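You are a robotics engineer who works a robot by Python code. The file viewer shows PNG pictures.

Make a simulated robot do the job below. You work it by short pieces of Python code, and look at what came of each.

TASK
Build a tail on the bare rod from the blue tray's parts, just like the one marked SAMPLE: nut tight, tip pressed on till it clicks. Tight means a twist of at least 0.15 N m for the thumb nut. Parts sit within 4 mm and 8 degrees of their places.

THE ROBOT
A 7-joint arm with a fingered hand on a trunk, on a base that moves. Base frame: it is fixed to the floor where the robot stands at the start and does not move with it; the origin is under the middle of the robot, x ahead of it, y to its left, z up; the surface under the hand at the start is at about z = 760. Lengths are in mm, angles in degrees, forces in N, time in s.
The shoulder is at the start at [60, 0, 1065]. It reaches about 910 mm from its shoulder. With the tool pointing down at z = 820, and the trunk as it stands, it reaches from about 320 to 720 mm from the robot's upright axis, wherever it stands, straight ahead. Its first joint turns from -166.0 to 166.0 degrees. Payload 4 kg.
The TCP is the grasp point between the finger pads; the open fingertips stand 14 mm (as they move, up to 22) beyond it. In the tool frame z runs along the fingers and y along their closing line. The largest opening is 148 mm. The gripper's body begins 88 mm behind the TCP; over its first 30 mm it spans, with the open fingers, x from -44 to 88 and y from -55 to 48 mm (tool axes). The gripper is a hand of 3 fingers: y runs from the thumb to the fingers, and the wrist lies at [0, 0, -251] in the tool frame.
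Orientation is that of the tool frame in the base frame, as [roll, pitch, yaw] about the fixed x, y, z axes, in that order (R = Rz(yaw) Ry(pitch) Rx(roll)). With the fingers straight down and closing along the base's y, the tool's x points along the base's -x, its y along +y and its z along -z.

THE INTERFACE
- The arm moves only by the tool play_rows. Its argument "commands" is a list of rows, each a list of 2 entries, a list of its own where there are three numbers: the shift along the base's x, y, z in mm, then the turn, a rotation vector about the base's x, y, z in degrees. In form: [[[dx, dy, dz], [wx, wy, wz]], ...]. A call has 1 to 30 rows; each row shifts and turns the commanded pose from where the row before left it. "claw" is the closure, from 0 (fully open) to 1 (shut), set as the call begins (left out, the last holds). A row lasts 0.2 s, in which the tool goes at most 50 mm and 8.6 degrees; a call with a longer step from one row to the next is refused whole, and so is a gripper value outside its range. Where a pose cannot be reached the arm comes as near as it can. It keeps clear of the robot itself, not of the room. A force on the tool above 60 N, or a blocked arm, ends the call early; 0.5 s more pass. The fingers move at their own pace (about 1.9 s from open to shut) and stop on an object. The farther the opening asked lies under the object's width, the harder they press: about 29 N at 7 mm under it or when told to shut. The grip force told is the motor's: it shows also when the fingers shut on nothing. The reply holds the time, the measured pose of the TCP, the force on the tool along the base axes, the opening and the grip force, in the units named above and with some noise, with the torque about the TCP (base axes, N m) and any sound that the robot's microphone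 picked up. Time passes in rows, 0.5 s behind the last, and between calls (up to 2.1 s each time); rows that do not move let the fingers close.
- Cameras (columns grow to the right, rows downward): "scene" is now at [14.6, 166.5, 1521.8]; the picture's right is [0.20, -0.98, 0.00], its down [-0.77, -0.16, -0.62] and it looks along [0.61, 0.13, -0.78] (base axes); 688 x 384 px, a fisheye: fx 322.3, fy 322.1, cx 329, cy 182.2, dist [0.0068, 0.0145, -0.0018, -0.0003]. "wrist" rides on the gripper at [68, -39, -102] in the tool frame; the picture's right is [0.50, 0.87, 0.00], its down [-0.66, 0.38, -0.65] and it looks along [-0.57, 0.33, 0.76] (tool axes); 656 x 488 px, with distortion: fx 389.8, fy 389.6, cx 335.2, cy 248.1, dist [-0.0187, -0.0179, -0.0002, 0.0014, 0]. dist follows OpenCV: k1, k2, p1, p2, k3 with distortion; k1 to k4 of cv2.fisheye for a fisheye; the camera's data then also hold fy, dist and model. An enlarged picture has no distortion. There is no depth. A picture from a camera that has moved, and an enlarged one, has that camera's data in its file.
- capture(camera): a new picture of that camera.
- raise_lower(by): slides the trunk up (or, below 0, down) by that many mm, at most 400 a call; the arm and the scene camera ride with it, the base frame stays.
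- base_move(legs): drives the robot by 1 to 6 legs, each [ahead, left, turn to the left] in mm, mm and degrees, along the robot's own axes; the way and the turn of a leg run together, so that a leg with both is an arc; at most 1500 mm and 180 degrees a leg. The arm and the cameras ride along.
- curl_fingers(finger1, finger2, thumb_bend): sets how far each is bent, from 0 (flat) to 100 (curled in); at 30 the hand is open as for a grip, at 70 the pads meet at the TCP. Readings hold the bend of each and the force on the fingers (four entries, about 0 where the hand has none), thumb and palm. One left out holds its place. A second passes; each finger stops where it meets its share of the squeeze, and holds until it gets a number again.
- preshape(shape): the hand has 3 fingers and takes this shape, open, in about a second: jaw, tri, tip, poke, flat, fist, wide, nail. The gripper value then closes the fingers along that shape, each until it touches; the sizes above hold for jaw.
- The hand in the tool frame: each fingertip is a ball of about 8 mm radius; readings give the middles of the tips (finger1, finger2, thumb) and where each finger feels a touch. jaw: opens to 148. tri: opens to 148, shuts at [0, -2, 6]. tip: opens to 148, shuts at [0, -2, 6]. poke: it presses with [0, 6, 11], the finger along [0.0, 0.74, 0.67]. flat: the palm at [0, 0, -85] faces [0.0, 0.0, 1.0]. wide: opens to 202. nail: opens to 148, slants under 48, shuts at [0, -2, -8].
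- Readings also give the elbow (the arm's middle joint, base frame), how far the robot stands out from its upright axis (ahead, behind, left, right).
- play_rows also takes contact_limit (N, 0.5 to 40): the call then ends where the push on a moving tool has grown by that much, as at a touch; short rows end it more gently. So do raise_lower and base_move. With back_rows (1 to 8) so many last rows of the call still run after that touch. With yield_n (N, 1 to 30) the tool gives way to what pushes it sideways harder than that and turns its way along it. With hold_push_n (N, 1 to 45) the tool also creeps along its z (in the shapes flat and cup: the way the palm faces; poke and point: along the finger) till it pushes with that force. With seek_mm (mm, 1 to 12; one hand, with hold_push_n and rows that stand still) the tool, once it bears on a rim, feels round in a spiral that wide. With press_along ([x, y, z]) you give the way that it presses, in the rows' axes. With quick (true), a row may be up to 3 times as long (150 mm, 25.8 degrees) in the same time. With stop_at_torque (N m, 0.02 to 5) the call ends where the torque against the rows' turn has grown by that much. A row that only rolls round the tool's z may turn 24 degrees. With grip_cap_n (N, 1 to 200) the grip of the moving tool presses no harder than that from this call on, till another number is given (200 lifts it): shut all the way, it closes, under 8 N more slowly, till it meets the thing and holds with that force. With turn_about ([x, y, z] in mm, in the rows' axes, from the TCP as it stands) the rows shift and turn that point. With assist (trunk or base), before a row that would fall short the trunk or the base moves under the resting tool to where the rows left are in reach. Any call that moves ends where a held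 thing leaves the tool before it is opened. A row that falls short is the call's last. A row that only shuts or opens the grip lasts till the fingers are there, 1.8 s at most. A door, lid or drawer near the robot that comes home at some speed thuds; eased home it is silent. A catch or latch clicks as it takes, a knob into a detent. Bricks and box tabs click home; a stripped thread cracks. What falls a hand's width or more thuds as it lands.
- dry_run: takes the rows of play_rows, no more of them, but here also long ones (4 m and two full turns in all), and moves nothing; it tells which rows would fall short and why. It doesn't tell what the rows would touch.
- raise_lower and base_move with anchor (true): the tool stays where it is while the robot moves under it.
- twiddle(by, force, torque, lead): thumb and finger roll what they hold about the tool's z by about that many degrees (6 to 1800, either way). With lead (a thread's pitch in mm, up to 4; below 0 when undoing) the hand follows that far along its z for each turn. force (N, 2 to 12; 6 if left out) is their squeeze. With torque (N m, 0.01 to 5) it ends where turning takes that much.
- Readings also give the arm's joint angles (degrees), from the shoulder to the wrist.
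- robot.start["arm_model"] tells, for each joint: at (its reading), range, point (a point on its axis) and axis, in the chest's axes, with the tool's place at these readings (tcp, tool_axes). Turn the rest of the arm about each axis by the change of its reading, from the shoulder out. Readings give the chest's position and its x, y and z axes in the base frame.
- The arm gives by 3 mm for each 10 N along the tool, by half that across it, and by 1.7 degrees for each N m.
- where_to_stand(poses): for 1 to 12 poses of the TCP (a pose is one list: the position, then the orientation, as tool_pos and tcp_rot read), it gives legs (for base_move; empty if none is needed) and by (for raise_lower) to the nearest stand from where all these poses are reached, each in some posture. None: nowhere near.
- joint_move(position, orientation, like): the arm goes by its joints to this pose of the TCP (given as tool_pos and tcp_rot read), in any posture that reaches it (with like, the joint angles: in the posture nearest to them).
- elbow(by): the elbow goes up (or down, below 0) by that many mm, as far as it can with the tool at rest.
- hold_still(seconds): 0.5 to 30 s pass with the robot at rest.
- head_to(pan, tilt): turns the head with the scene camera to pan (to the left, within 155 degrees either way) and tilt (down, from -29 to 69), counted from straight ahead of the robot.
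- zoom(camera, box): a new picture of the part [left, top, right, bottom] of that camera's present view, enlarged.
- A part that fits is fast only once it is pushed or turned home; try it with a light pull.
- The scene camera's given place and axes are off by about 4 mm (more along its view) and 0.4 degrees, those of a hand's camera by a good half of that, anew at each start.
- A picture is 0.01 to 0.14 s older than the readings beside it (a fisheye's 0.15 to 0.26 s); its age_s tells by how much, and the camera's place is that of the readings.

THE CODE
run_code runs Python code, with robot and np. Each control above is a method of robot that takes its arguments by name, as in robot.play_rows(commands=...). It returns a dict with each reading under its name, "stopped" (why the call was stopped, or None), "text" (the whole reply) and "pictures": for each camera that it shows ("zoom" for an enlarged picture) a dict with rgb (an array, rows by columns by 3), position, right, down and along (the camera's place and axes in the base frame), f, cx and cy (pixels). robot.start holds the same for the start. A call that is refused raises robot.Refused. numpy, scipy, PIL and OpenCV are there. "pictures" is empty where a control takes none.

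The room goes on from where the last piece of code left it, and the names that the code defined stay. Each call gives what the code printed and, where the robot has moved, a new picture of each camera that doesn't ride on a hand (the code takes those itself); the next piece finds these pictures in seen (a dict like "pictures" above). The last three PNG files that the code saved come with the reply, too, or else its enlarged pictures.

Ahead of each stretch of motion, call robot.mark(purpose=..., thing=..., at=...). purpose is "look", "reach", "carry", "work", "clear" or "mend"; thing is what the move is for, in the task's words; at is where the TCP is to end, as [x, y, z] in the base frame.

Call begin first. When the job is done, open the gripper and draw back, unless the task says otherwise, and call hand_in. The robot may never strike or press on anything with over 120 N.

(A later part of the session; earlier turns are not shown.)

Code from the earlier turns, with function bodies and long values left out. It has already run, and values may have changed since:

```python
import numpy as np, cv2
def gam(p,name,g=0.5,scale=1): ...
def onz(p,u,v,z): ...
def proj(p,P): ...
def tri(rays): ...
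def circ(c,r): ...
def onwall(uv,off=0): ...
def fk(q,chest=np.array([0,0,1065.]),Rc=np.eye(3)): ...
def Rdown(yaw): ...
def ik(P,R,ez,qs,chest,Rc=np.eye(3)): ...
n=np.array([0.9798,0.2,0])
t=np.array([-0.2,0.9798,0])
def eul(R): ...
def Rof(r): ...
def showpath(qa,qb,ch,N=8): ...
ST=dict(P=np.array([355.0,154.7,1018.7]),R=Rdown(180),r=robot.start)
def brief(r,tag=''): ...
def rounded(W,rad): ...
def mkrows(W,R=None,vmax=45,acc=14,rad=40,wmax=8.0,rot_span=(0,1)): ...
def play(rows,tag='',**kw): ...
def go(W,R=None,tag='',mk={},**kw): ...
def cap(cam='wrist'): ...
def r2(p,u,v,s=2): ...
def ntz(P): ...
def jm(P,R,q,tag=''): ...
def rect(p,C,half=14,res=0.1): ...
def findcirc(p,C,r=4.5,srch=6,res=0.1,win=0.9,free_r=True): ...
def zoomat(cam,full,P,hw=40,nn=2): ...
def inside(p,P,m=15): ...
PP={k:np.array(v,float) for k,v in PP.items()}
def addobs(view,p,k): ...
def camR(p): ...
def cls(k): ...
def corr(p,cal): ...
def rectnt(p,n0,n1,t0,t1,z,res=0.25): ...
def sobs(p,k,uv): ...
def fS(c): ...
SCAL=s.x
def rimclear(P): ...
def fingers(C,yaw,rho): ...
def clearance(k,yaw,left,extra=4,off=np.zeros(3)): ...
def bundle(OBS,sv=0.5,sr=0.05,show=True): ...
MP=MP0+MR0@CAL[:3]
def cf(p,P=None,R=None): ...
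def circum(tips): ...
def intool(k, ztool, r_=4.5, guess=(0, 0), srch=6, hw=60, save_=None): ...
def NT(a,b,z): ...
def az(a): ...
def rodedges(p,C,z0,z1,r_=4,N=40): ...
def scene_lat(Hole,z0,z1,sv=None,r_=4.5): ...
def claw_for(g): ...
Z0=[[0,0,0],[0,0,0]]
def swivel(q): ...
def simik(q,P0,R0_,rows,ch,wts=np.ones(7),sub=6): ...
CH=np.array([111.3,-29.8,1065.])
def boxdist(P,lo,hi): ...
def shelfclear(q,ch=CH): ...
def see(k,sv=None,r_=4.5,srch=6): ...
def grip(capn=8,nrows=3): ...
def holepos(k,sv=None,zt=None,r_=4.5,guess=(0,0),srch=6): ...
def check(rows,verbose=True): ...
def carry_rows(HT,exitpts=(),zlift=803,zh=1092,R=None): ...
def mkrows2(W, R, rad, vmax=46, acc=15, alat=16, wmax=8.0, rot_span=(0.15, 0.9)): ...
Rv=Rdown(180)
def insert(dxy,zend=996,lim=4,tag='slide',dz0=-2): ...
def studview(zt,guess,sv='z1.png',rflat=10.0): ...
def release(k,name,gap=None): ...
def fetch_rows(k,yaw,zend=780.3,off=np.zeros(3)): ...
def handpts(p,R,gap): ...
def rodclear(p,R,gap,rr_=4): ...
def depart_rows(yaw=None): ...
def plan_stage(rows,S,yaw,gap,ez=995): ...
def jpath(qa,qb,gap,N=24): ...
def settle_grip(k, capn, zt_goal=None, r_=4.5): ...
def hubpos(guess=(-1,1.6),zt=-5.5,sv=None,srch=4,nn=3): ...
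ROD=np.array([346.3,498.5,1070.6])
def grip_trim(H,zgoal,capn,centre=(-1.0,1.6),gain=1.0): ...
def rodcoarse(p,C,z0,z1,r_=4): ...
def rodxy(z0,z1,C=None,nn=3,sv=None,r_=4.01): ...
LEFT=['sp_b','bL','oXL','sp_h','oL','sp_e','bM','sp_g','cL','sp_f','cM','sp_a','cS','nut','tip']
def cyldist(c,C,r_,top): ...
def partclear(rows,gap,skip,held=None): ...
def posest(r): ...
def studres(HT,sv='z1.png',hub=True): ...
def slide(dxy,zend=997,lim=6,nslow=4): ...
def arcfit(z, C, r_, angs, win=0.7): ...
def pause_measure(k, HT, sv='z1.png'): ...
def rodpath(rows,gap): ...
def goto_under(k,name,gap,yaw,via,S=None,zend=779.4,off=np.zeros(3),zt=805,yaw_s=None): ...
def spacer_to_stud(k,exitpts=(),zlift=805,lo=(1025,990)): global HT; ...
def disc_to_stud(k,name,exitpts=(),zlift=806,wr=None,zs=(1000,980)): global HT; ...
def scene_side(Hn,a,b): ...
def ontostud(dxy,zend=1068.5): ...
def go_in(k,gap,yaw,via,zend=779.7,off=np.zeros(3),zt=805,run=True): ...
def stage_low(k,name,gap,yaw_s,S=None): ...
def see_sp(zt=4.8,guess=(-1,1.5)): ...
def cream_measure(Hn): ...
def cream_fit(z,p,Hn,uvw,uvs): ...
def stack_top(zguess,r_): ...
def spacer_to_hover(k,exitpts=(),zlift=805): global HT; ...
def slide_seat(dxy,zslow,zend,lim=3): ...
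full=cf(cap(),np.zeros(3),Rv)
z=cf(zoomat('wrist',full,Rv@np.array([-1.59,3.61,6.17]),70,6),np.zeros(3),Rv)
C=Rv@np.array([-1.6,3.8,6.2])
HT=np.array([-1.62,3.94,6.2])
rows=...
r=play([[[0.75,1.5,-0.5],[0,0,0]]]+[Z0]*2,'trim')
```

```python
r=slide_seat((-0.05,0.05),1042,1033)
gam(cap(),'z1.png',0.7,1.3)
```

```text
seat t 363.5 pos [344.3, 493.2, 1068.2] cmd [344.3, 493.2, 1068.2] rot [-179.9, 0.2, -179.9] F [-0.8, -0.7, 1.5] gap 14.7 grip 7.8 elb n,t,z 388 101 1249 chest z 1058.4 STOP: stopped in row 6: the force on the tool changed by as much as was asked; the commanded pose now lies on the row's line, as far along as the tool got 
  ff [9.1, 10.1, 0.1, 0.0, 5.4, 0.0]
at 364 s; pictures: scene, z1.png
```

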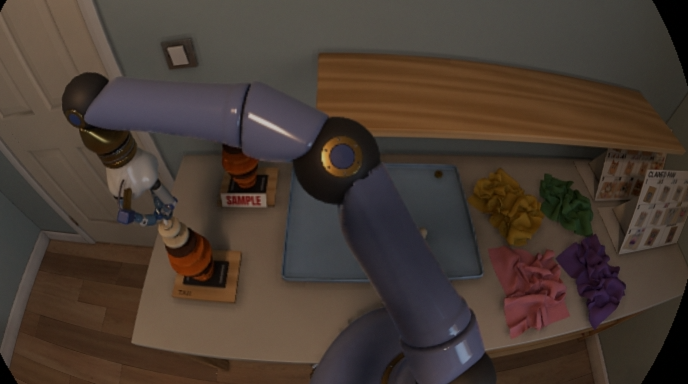

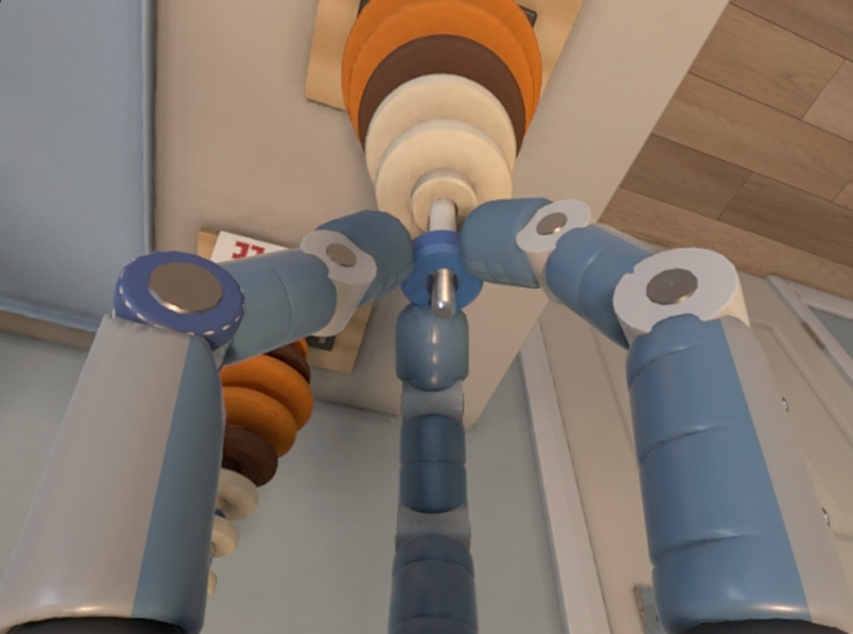

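```python
print(ST['P'])
Hn,a,b=pause_measure('sp_a',HT)
```

```text
[ 345.70711187  495.14012754 1068.2       ]
  hole now [-1.53  3.48  6.2 ] was [-1.62  3.94  6.2 ] 0.02
  stud-hole by size [-6.18 -4.25 16.67] z 1078.67 q 0.138 | two views [ 0.23 -0.43  7.22] z 1069.22 e 0.11 q 0.146 0.158
at 364 s; pictures: z1.png, z2.png
```

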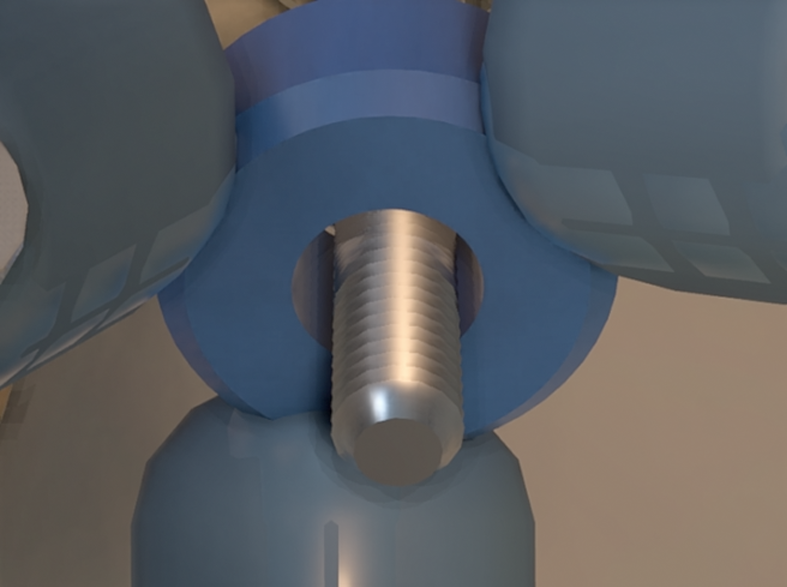

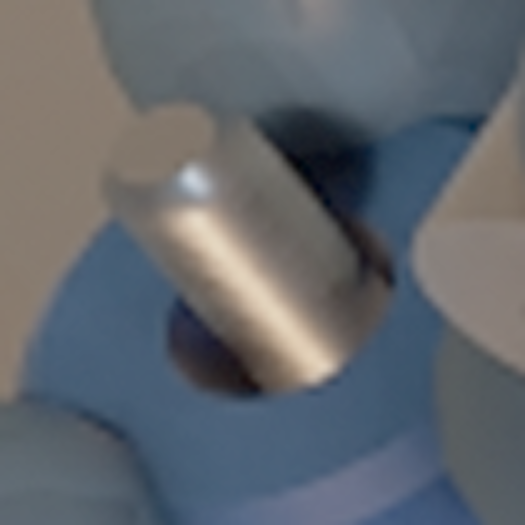

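```python
def seed_fit(z,p,Hn,uvw,uvs,dz):
    G=onz(z,uvw[0]/1.2,uvw[1]/1.2,Hn[2]+dz); G,qw=arcfit(z,G,2.0,np.arange(0,360,6),win=0.3)
    u,v=proj(p,Hn)[0]; S_=onz(p,int(u)-55+(uvs[0]+.5)/5-.5,int(v)-60+(uvs[1]+.5)/5-.5,Hn[2]+dz); S2,qs=arcfit(p,S_,2.0,np.arange(0,360,8),win=0.35)
    for nm,S3 in (('eye',S_),('fit',S2)):
        d1=G-z['position']; d1/=np.linalg.norm(d1); d2=S3-p['position']; d2/=np.linalg.norm(d2); B,e=tri([(z['position'],d1),(p['position'],d2)]); B=z['position']+d1*((B-z['position'])@d1)
        print(nm,(B-Hn).round(2),round(e[0],2),qw,qs)
z,p=cream_measure(Hn)
u,v=proj(p,Hn)[0]; gam({'rgb':np.asarray(p['rgb'])[int(v)-60:int(v)+45,int(u)-55:int(u)+50]},'z2.png',0.5,5); gam(z,'z1.png',0.7,1.2)
uvw=proj(z,Hn)[0]*1.2; print('hole in wrist',uvw, 'hole in scene',((u-int(u)+55)*5+2,(v-int(v)+60)*5+2))
```

```text
hole in wrist [393.52015535 293.69551805] hole in scene (np.float64(281.632558490631), np.float64(304.5760708398809))
at 364 s; pictures: z2.png, z1.png
```

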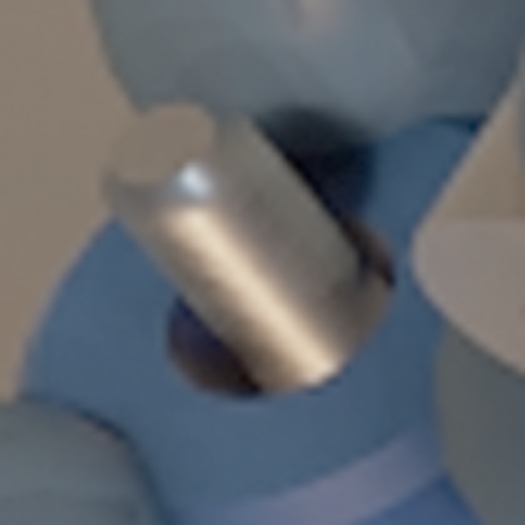

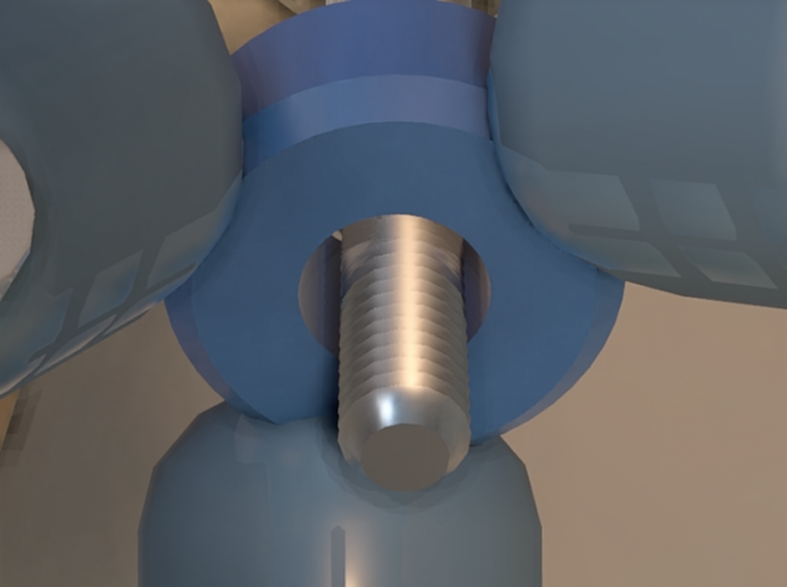

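```python
seed_fit(z,p,Hn,(405,457),(162,143),10)
for dz in (9.5,10,10.3,10.6): print(dz,(onz(z,405/1.2,457/1.2,Hn[2]+dz)-Hn).round(2))
```

```text
eye [1.41 1.27 9.94] 0.08 0.02 0.152
fit [ 1.21  1.15 10.23] 0.1 0.02 0.152
9.5 [1.69 1.48 9.5 ]
10 [ 1.34  1.26 10.  ]
10.3 [ 1.12  1.13 10.3 ]
10.6 [ 0.91  1.   10.6 ]
at 364 s; pictures: none, as the robot has not moved
```

```python
robot.mark(purpose='mend',thing='blue spacer',at=[346.7,496.1,1070])
r=play([[[0,0,2.5],[0,0,0]],[[1.0,1.0,1.5],[0,0,0]],[[0,0,-1],[0,0,0]],[[0,0,-1],[0,0,0]]]+[Z0]*2,'trim'); print(r['finger forces'],r.get('mean force'))
Hn,a,b=pause_measure('sp_a',HT)
```

```text
trim t 364.9 pos [345.7, 495.1, 1069.7] cmd [346.7, 496.1, 1070.2] rot [-179.9, 0.2, -179.9] F [0.6, -0.7, 0.2] gap 14.8 grip 8.4 elb n,t,z 389 103 1248 chest z 1058.4   
[8.9, 9.7, 0.0, 0.1, 5.5, 0.0] [-0.01, -0.28, 0.05]
  hole now [-1.4   3.46  6.2 ] was [-1.62  3.94  6.2 ] 0.019
  stud-hole by size [-0.96 -0.7   8.63] z 1072.63 q 0.02 | two views [-0.53 -0.44  7.99] z 1071.99 e 0.08 q 0.231 0.04
at 365 s; pictures: scene, z1.png, z2.png
```

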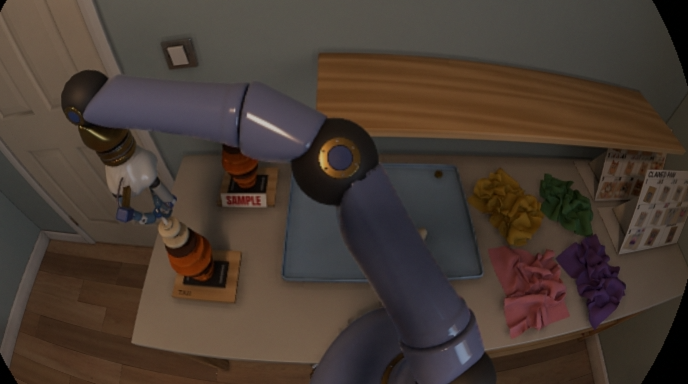

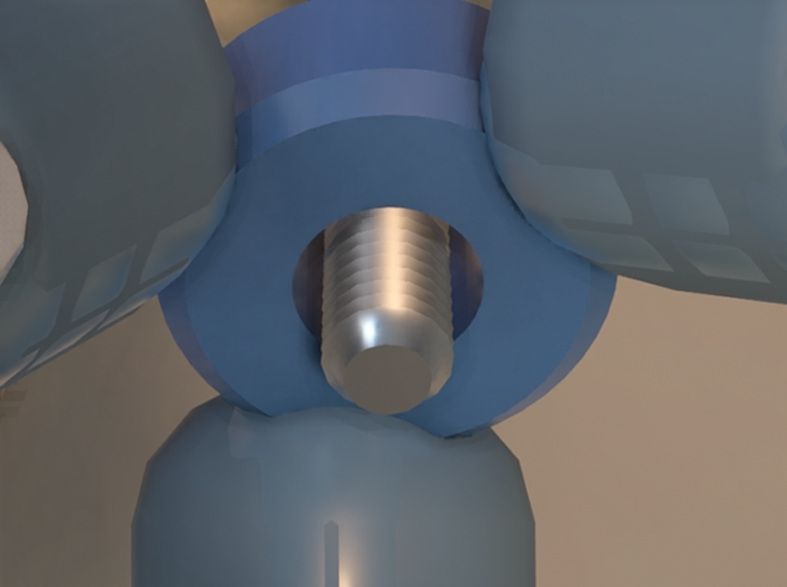

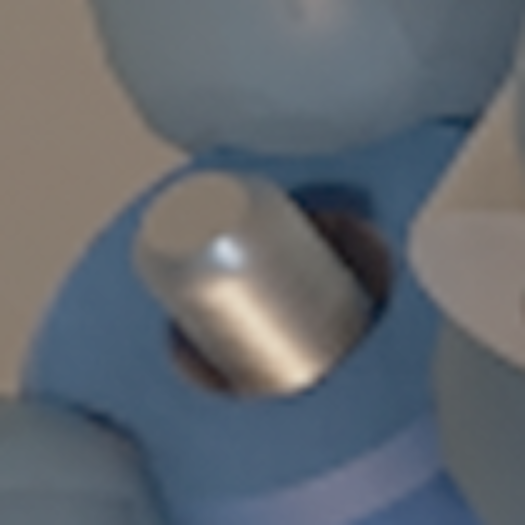

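```python
robot.mark(purpose='carry',thing='blue spacer',at=[346.5,496,1036])
r=slide_seat((-0.15,-0.12),1042,1033)
gam(cap(),'z1.png',0.7,1.3)
```

```text
seat t 369.0 pos [346.4, 495.6, 1034.2] cmd [346.4, 495.6, 1034.2] rot [-179.9, 0.2, -179.9] F [0.1, -0.2, 1.0] gap 14.7 grip 7.9 elb n,t,z 398 98 1242 chest z 1058.4 STOP: stopped in row 17: the force on the tool changed by as much as was asked; the commanded pose now lies on the row's line, as far along as the tool got 
  ff [6.8, 6.2, 0.1, 0.0, 4.9, 0.0]
at 369 s; pictures: scene, z1.png
```

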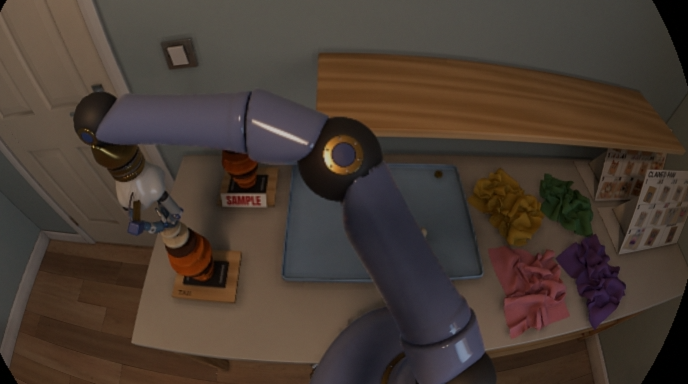

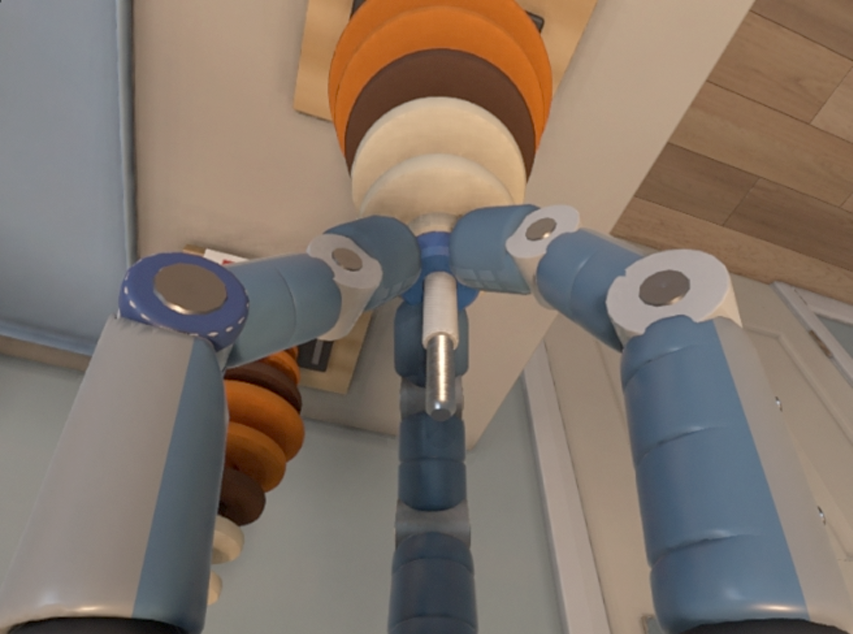

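```python
r=release('sp_a','blue spacer',gap=34)
rows=depart_rows(); rodpath(rows,45)
for S,ys in ((NT(520,100,816),200),(NT(520,100,816),180),(NT(520,120,816),200)):
    qb,res=plan_stage(rows,S,ys,45); print(qb.round(1), swivel(qb))
    sv=(ST['P'].copy(),ST['R'].copy()); ST['P']=S.copy(); ST['R']=Rdown(ys)
    T=PP['cS']; W=[NT(S@n+50,S@t-22,804),np.r_[T[:2],802],np.r_[T[:2],779.7]]
    rr=mkrows2(W,Rdown(ys),[20,11],vmax=38,acc=12)
    qs=simik(qb,None,None,rr,CH,sub=4); print([round(float(shelfclear(q)),1) for q in qs[::2]], qs[-1].round(1)); partclear(rr,45,'cS')
    ST['P'],ST['R']=sv
gam(cap(),'z1.png',0.7,1.3)
```

```text
release t 370.4 pos [346.4, 495.5, 1033.9] cmd [346.6, 496.0, 1034.2] rot [-179.9, 0.2, -179.9] F [-0.9, 0.6, 0.2] gap 34.5 grip 0.2 elb n,t,z 398 98 1242 chest z 1058.4   
  rod clearance 21.3
  joint path: shelf, rod, lowest, tilt (24, 88, 799, 8)
[ 21.2 103.   98.4 119.9 -97.3 103.6 -13.1] 105.40551010847706
[35.9, 14.1, 12.2, 8.1, 22.9] [  19.1  101.    97.7   81.2 -102.1   95.7  -49.3]
  nearest part (1000000000.0, None)
  joint path: shelf, rod, lowest, tilt (24, 88, 799, 8)
[ 21.2 103.   98.4 119.9 -97.3 103.6   6.9] 105.4058409597495
[35.9, 14.1, 12.2, 8.1, 22.9] [  19.   101.    97.7   81.2 -102.1   95.7  -29.2]
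  nearest part (1000000000.0, None)
  joint path: shelf, rod, lowest, tilt (29, 88, 799, 7)
[ 17.7 103.   98.7 118.1 -97.6 103.7 -11.6] 105.59997148982981
[35.6, 13.6, 12.2, 8.0, 22.5] [  19.   101.2   97.9   81.2 -102.3   95.9  -49.3]
  nearest part (1000000000.0, None)
at 370 s; pictures: scene, z1.png
```

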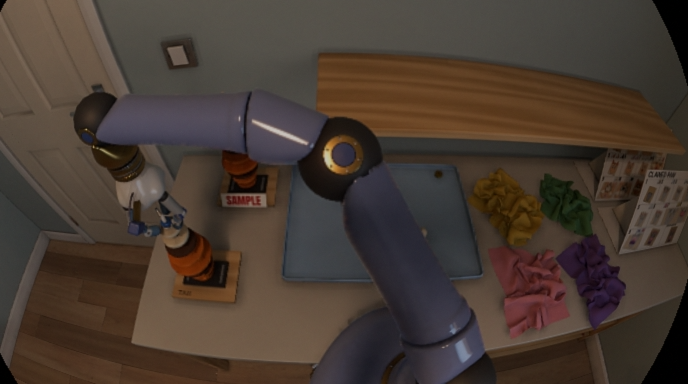

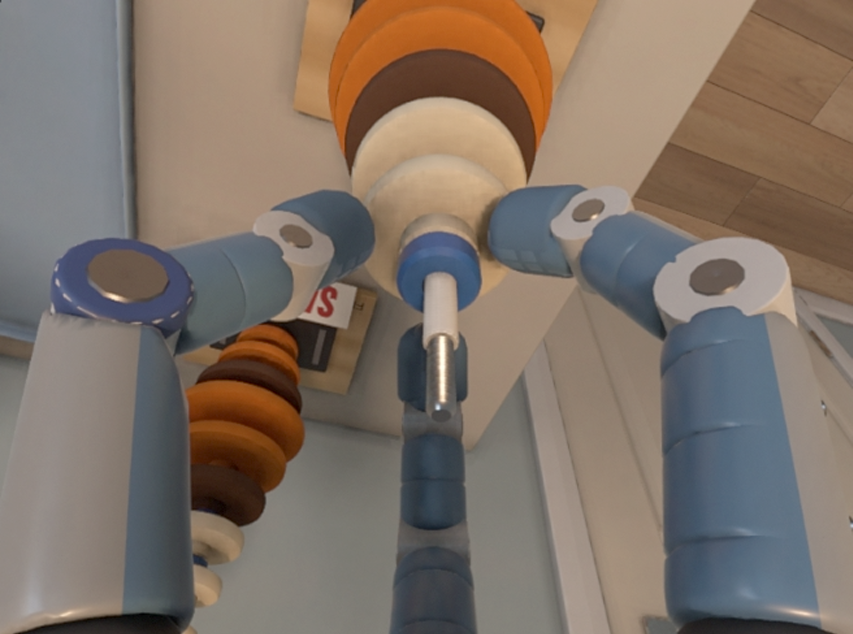

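```python
r=stage_low('cS','small cream disc',45,180,S=NT(520,120,816))
r=go_in('cS',45,180,[(570,92)],zend=780.3,zt=803)
H,z=hubpos(zt=-4.8); gam(cap(),'z1.png',0.7,1.3)
```

```text
rod clearance 21.3
  joint path: shelf, rod, lowest, tilt (29, 87, 799, 7)
depart t 372.7 pos [357.6, 378.8, 1074.3] cmd [356.4, 378.9, 1075.0] rot [-180.0, 0.1, 179.9] F [-0.1, 0.8, -0.2] gap 46.4 grip 0.1 elb n,t,z 395 -25 1300 chest z 1057.9   
stage t 374.7 pos [484.8, 220.7, 814.8] cmd [485.5, 221.6, 816.0] rot [179.6, -0.1, 179.9] F [0.1, -1.0, 0.0] gap 46.5 grip 0.2 elb n,t,z 471 -199 1018 chest z 1057.9   
  q [18.5, 97.2, 95.9, 118.2, -93.7, 98.3, 9.2]
  rows 10 min shelf clearance 9.2 | every row is in reach
  nearest part (1000000000.0, None)
in t 377.1 pos [684.4, 161.1, 778.6] cmd [685.1, 160.2, 780.3] rot [179.7, -0.2, 180.0] F [-0.1, 0.3, -0.4] gap 46.5 grip 0.0 elb n,t,z 468 -202 1031 chest z 1060.0   
  ff [0.0, 0.0, 0.0, 0.0, 0.1, 0.0] None
  hub by flat [-0.45 -0.38 -4.72] 0.031 by hole [-1.22 -0.03 -3.55] 0.003
at 377 s; pictures: scene, z1.png
```

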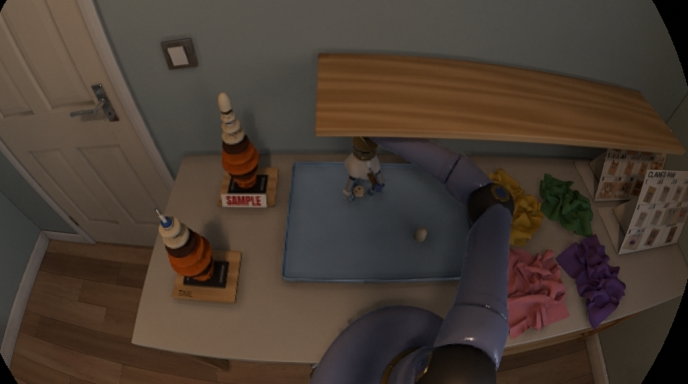

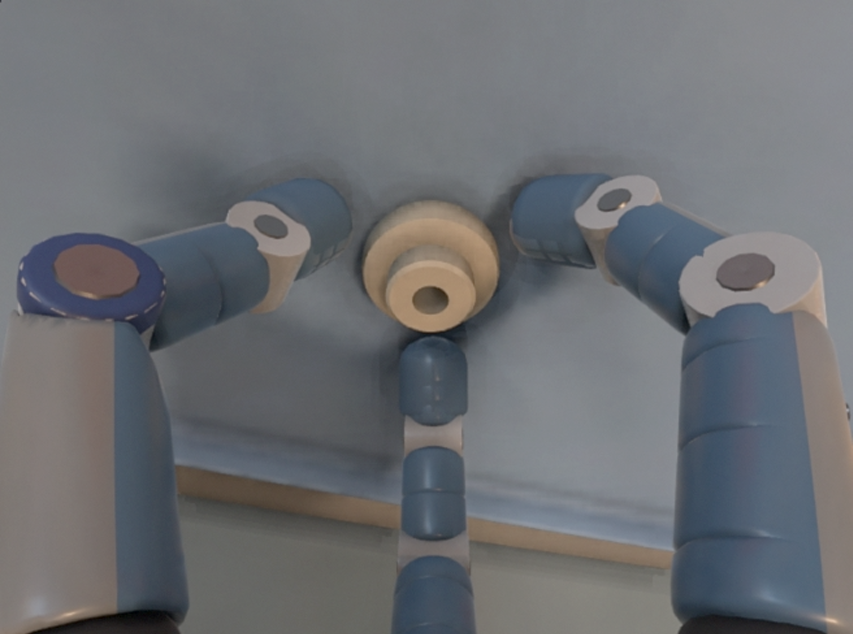

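```python
r=grip_trim(H,-5.6,9); H,z=hubpos(); gam(cap(),'z1.png',0.7,1.3)
rows=carry_rows(H,[(560,110),(510,160)],zlift=800); print(check(rows))
```

```text
grip t 378.4 pos [683.7, 159.2, 779.2] cmd [684.5, 158.2, 779.4] rot [179.7, -0.1, 180.0] F [0.5, 0.2, -0.8] gap 31.1 grip 8.7 elb n,t,z 470 -208 1031 chest z 1060.0   
  ff [7.3, 7.5, 0.1, 0.1, 6.2, 0.0] meanF [0.09, 0.14, 0.09] touch [[13.5, 7.9, 6.2], [-15.6, 9.1, 6.2], [-1.7, -17.8, 6.3]]
  hub by flat [-1.1   0.45 -6.38] 0.053 by hole [-1.78  0.8  -5.35] 0.029
  rows 22 min shelf clearance 10.0 | every row is in reach
(np.float64(10.018737474506452), True)
at 378 s; pictures: scene, z1.png
```

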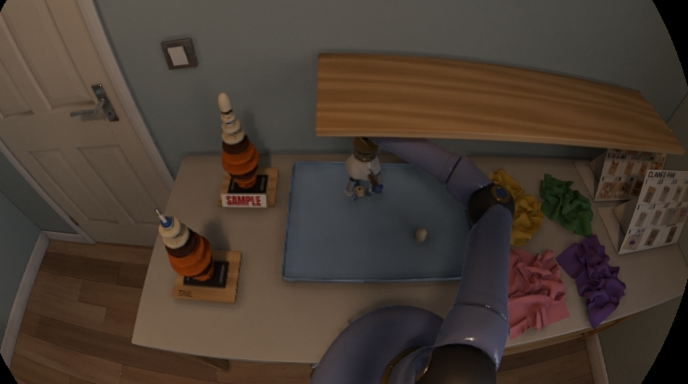

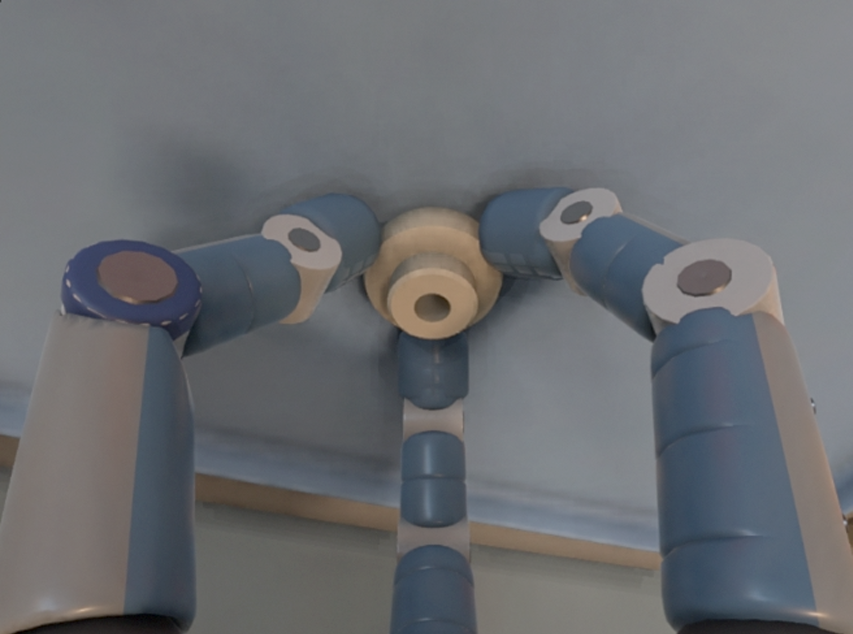

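```python
HT=H.copy(); rows=carry_rows(HT,[(560,110),(510,160)],zlift=800)+[Z0]; c,ok=check(rows); assert ok and c>4
robot.mark(purpose='carry',thing='small cream disc',at=[345.5,497,1045])
r=play(rows,'carry'); print(r['finger forces']); LEFT.remove('cS')
HT,z=hubpos(HT); gam(cap(),'z3.png',0.7,1.3)
Hole=ST['P']+ST['R']@HT; E=(posest(r)-ST['P']).mean(0); dp=ROD-Hole-E*0.8+np.array([-0.3,0,0]); print('  by pose',dp[:2].round(2))
try:
    C,kk,sd=rodxy(1046,1035,sv='z1.png'); print('wrist',(C-Hole-0.75*az(30))[:2].round(2),kk,sd)
except Exception as e: print(e)
l,lat,rr,q=scene_lat(Hole,1047,1035,sv='z2.png'); print('scene lat',round(l,2),lat.round(2),rr,q,'pose lat',dp[:2]@lat[:2])
```

```text
rows 23 min shelf clearance 10.0 | every row is in reach
carry t 383.5 pos [345.0, 499.7, 1090.8] cmd [345.2, 498.0, 1092.0] rot [-179.9, 0.0, 179.8] F [-0.6, 0.3, 0.0] gap 31.5 grip 8.5 elb n,t,z 381 112 1246 chest z 1059.8   
[7.0, 8.4, 0.0, 0.1, 6.2, 0.1]
  hub by flat [-2.31  1.4  -5.7 ] 0.031 by hole [-2.67  1.6  -5.14] 0.029
  by pose [-1.51 -1.61]
wrist [-1.55 -1.91] 41 0.008
scene lat 0.8 [-0.85  0.52  0.  ] 4.38 0.030233405841783245 pose lat 0.4490157500699438
at 383 s; pictures: scene, z3.png, z1.png, z2.png
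```

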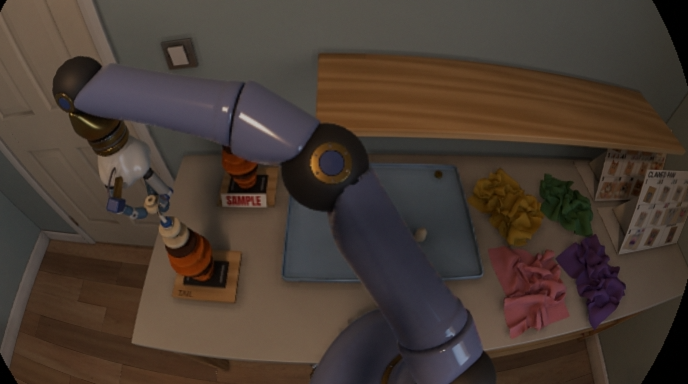

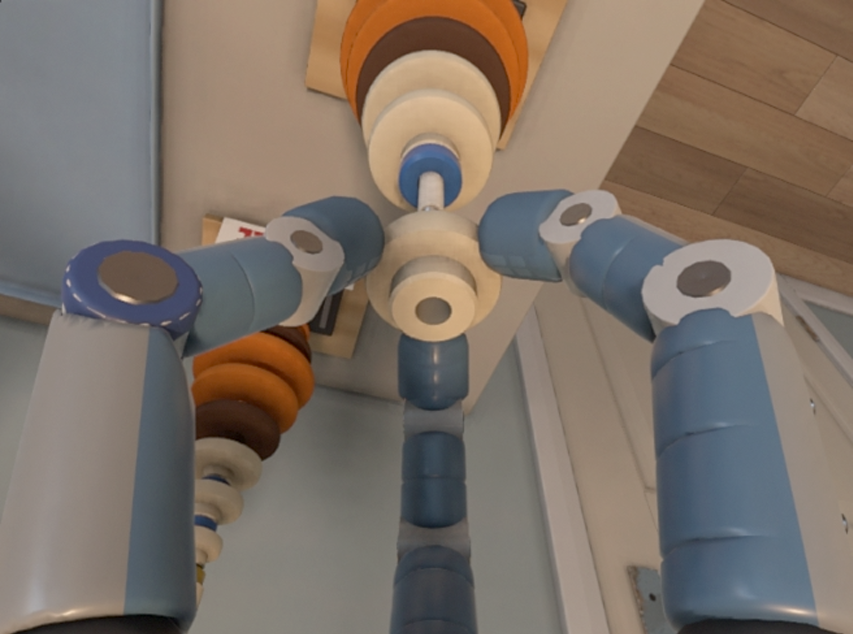

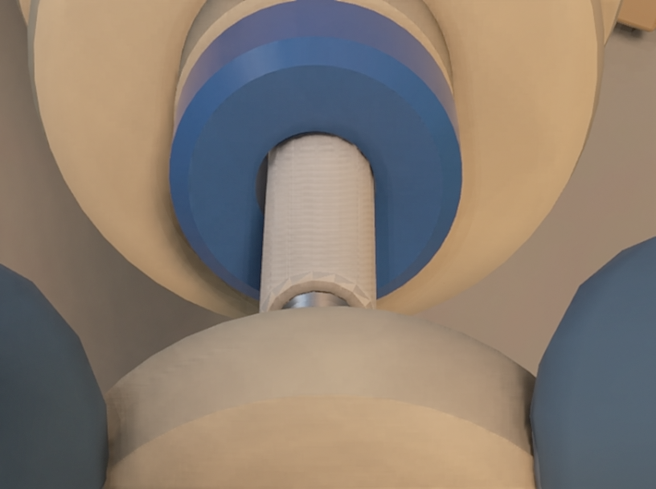

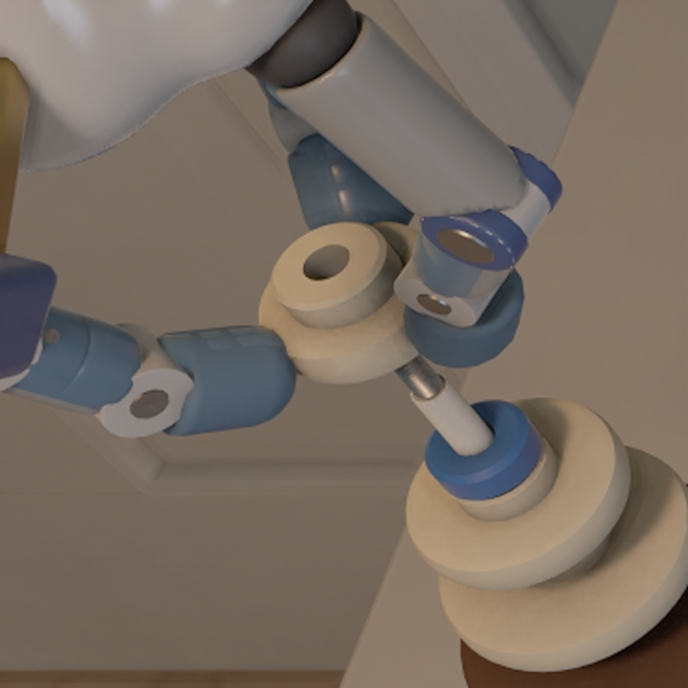

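```python
r=ontostud((-1.7,-1.75)); assert not r['stopped']
Hn,a,b=pause_measure('cS',HT)
z,p=cream_measure(Hn)
u,v=proj(p,Hn)[0]; gam({'rgb':np.asarray(p['rgb'])[int(v)-60:int(v)+45,int(u)-55:int(u)+50]},'z2.png',0.5,5); gam(z,'z1.png',0.7,1.2)
```

```text
stud t 385.2 pos [342.6, 495.6, 1067.4] cmd [343.5, 496.3, 1068.5] rot [-179.9, -0.1, 179.8] F [-0.2, -1.2, 0.0] gap 31.5 grip 8.8 elb n,t,z 395 109 1243 chest z 1059.2   
  hole now [-2.37  1.5  -5.68] was [-2.31  1.4  -5.7 ] 0.03
  stud-hole by size [ 1.39  0.6  -1.86] z 1072.33 q 0.018 | two views [ 0.42  0.05 -0.5 ] z 1073.68 e 0.13 q 0.041 0.04
at 385 s; pictures: scene, z2.png, z1.png
```

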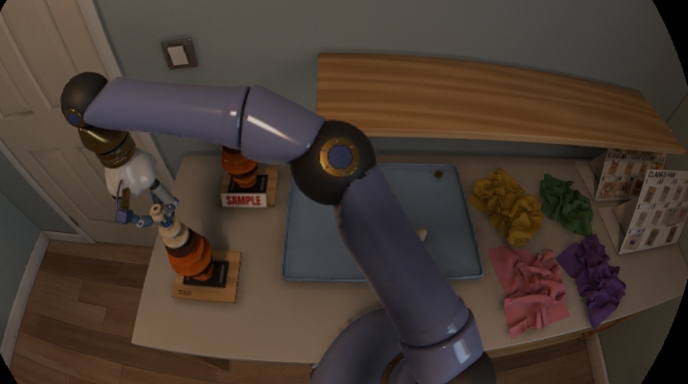

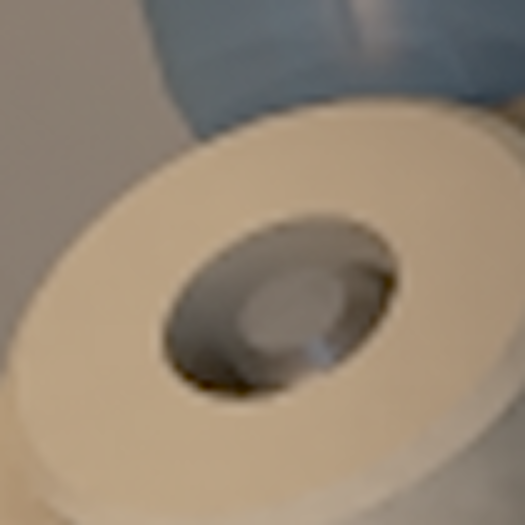

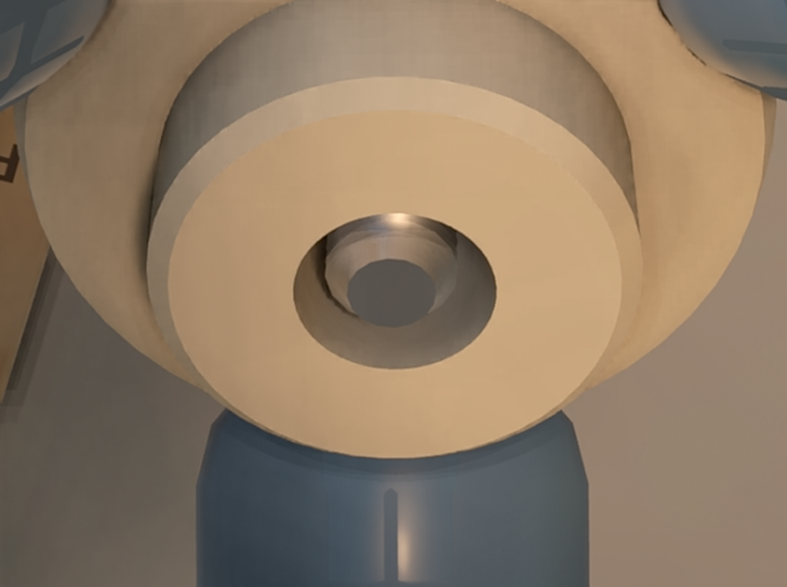

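```python
cream_fit(z,p,Hn,(391,293),(291,310))
r=slide_seat((0.42,0.05),1050,1042)
gam(cap(),'z1.png',0.7,1.3)
```

```text
eye [ 0.33  0.01 -0.41] 0.11 0.02 0.05
fit [ 0.35  0.02 -0.43] 0.16 0.02 0.05
wrist ray at dz -1: [ 0.76  0.25 -1.  ]
seat t 388.7 pos [343.9, 497.2, 1044.0] cmd [343.9, 497.2, 1044.0] rot [-179.9, -0.1, 179.9] F [-0.5, 1.5, 0.6] gap 30.5 grip 9.1 elb n,t,z 400 98 1236 chest z 1059.2 STOP: stopped in row 15: the force on the tool changed by as much as was asked; the commanded pose now lies on the row's line, as far along as the tool got 
  ff [5.3, 6.4, 0.0, 0.0, 3.8, 0.0]
at 389 s; pictures: scene, z1.png
```

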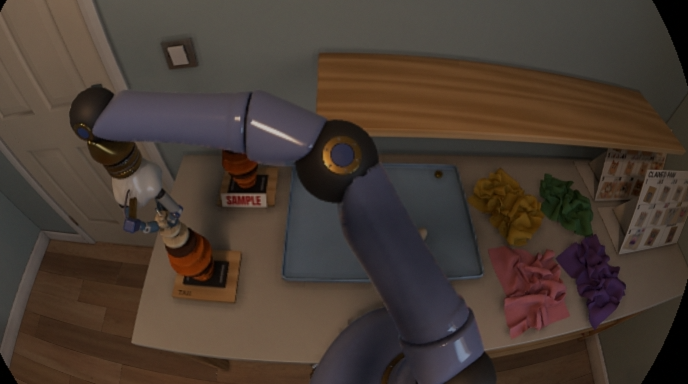

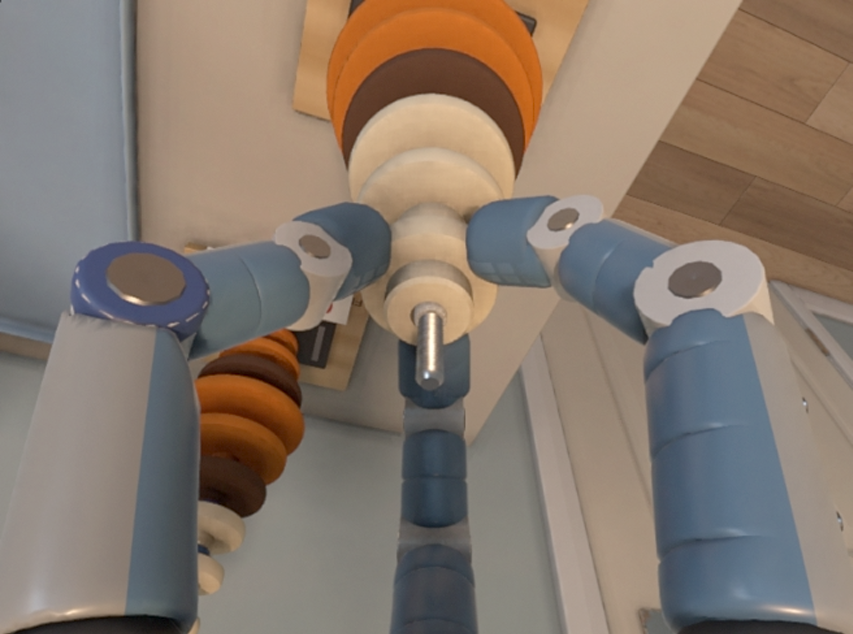

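```python
robot.mark(purpose='clear',thing='small cream disc',at=[344,497,1110])
r=robot.preshape(shape='tip'); brief(r,'tip shape'); print(r['fingertips'])
gam(cap(),'z1.png',0.7,1.3)
full=cf(cap()); z=cf(zoomat('wrist',full,np.array([346,498,1058]),70,4)); gam(z,'z2.png',0.7,1.3)
fs=corr(cap('scene'),SCAL); p=corr(zoomat('scene',fs,PP['nut'],18,8),SCAL); gam(p,'z3.png',0.6,1)
print(ntz(PP['nut']))
rows=depart_rows(); rodpath(rows,40)
for S,ys in ((NT(520,100,816),205),(NT(505,120,816),205)):
    qb,res=plan_stage(rows,S,ys,40); print(qb.round(1), swivel(qb))
    sv=(ST['P'].copy(),ST['R'].copy()); ST['P']=S.copy(); ST['R']=Rdown(ys)
    T=PP['nut']; W=[NT(S@n+45,S@t-50,804),np.r_[T[:2],802],np.r_[T[:2],779.7]]
    rr=mkrows2(W,Rdown(221.5),[20,11],vmax=38,acc=12)
    qs=simik(qb,None,None,rr,CH,sub=4); print([round(float(shelfclear(q)),1) for q in qs[::2]], qs[-1].round(1)); partclear(rr,40,'nut')
    ST['P'],ST['R']=sv
```

```text
tip shape t 389.6 pos [344.2, 496.7, 1043.8] cmd [343.9, 496.3, 1044.0] rot [-179.9, -0.1, 179.8] F [0.8, -1.0, -0.4] gap 138.9 grip 0.1 elb n,t,z 400 98 1236 chest z 1059.2   
[[67.5, 40.0, 7.3], [-68.7, 39.8, 6.7], [-0.3, -79.7, 7.2]]
[ 770.3 -232.8  774.6]
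  rod clearance 18.9
  joint path: shelf, rod, lowest, tilt (24, 88, 799, 7)
[ 21.2 103.   98.4 119.9 -97.3 103.6 -18.1] 105.40546567282156
[36.8, 17.4, 11.7, 12.1, 12.6, 13.0, 13.8, 28.5] [  27.4   97.    98.2   48.1 -100.7   91.4 -111.4]
  nearest part (np.float64(55.5), 'tip')
  joint path: shelf, rod, lowest, tilt (40, 88, 799, 7)
[ 18.1 102.9  98.3 120.9 -97.1 103.6 -14. ] 105.30817911038699
[50.3, 27.4, 11.7, 12.0, 12.4, 12.8, 13.2, 22.1] [  27.4   97.    98.1   48.1 -100.6   91.3 -111.4]
  nearest part (np.float64(55.1), 'tip')
at 390 s; pictures: scene, z1.png, z2.png, z3.png
```

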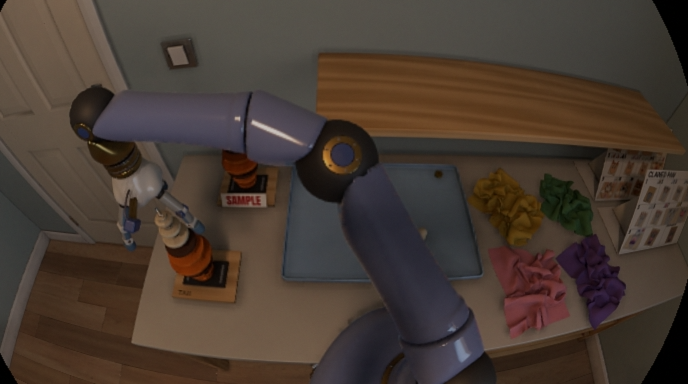

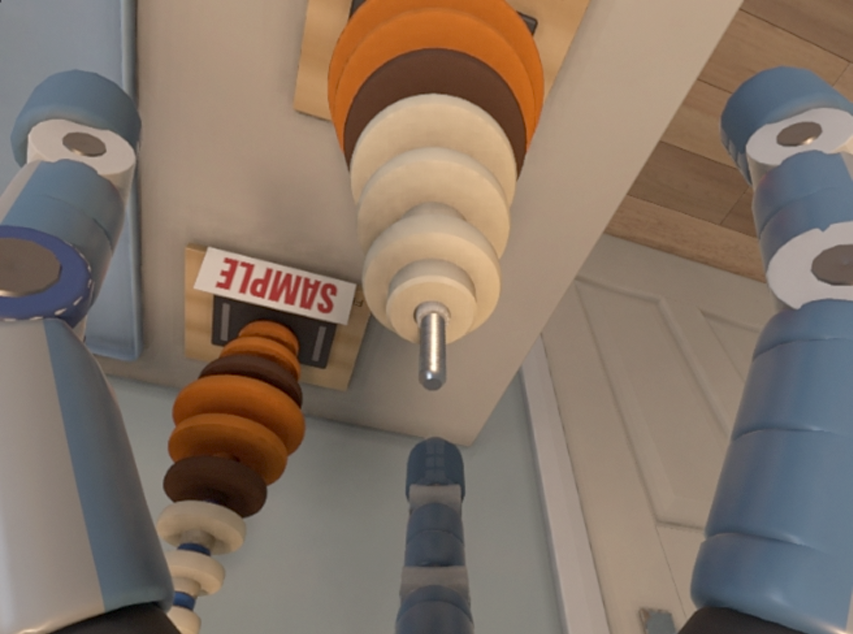

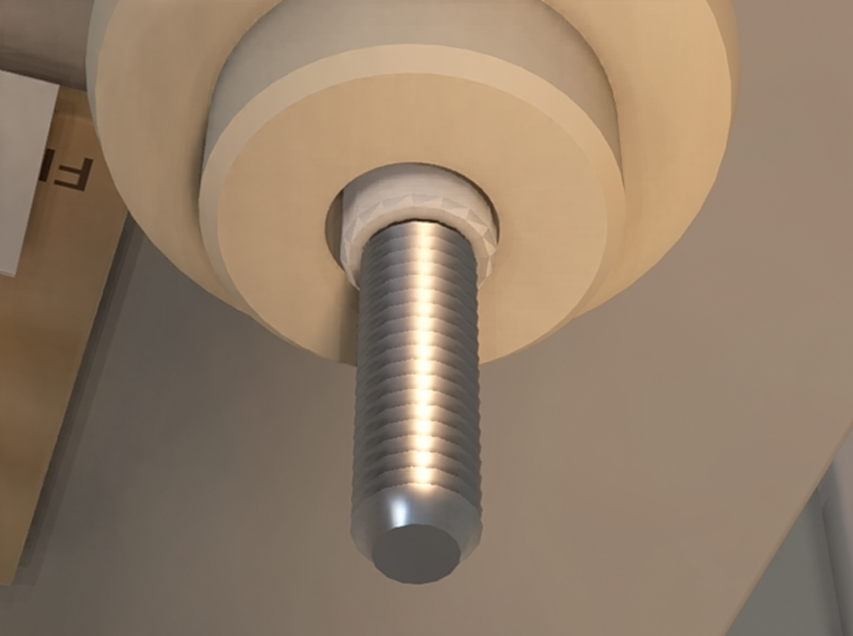

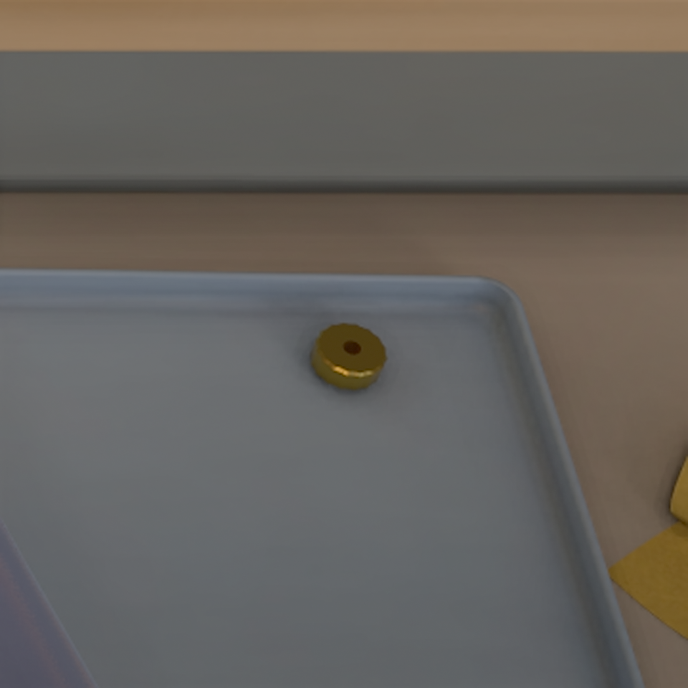

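```python
r=stage_low('nut','thumb nut',36,200,S=NT(505,120,816))
T=PP['nut']; S=ST['P']
W=[NT(S@n+45,S@t-50,804),np.r_[T[:2],802],np.r_[T[:2],794]]
rows=mkrows2(W,Rdown(221.5),[20,7],vmax=40,acc=12)+[Z0]
c,ok=check(rows); pc_=partclear(rows,36,'nut'); assert ok and c>6 and pc_>10
r=play(rows,'in'); print(r['fingertips'],r['joint angles'])
gam(cap(),'z1.png',0.7,1.4)
full=cf(cap(),np.zeros(3),Rv); z=cf(zoomat('wrist',full,Rv@np.array([-1,1.6,19.5]),60,4),np.zeros(3),Rv); gam(z,'z2.png',0.6,1.3)
```

```text
rod clearance 17.5
  joint path: shelf, rod, lowest, tilt (40, 88, 799, 7)
depart t 392.1 pos [357.6, 376.9, 1074.7] cmd [356.4, 378.9, 1075.0] rot [-180.0, 0.0, 179.8] F [-0.5, 0.3, -0.7] gap 40.0 grip 1.4 elb n,t,z 411 -21 1287 chest z 1058.6   
stage t 394.1 pos [471.0, 219.0, 815.5] cmd [470.8, 218.6, 816.0] rot [179.8, 0.0, -160.0] F [0.5, 0.2, -0.1] gap 38.0 grip 0.0 elb n,t,z 470 -198 1023 chest z 1061.2   
  q [18.8, 97.4, 95.4, 120.9, -93.6, 98.4, -8.5]
  rows 16 min shelf clearance 10.1 | every row is in reach
  nearest part (np.float64(57.4), 'tip')
in t 397.6 pos [799.6, -74.1, 793.2] cmd [801.3, -74.0, 794.0] rot [-180.0, 0.0, -138.3] F [0.4, 0.5, 0.0] gap 38.0 grip 0.1 elb n,t,z 442 -249 1050 chest z 1058.3   
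[[23.6, 13.0, 6.5], [-22.9, 12.8, 5.4], [-0.3, -27.2, 5.7]] [28.0, 91.6, 90.3, 49.1, -91.4, 89.1, -110.7]
at 398 s; pictures: scene, z1.png, z2.png
```

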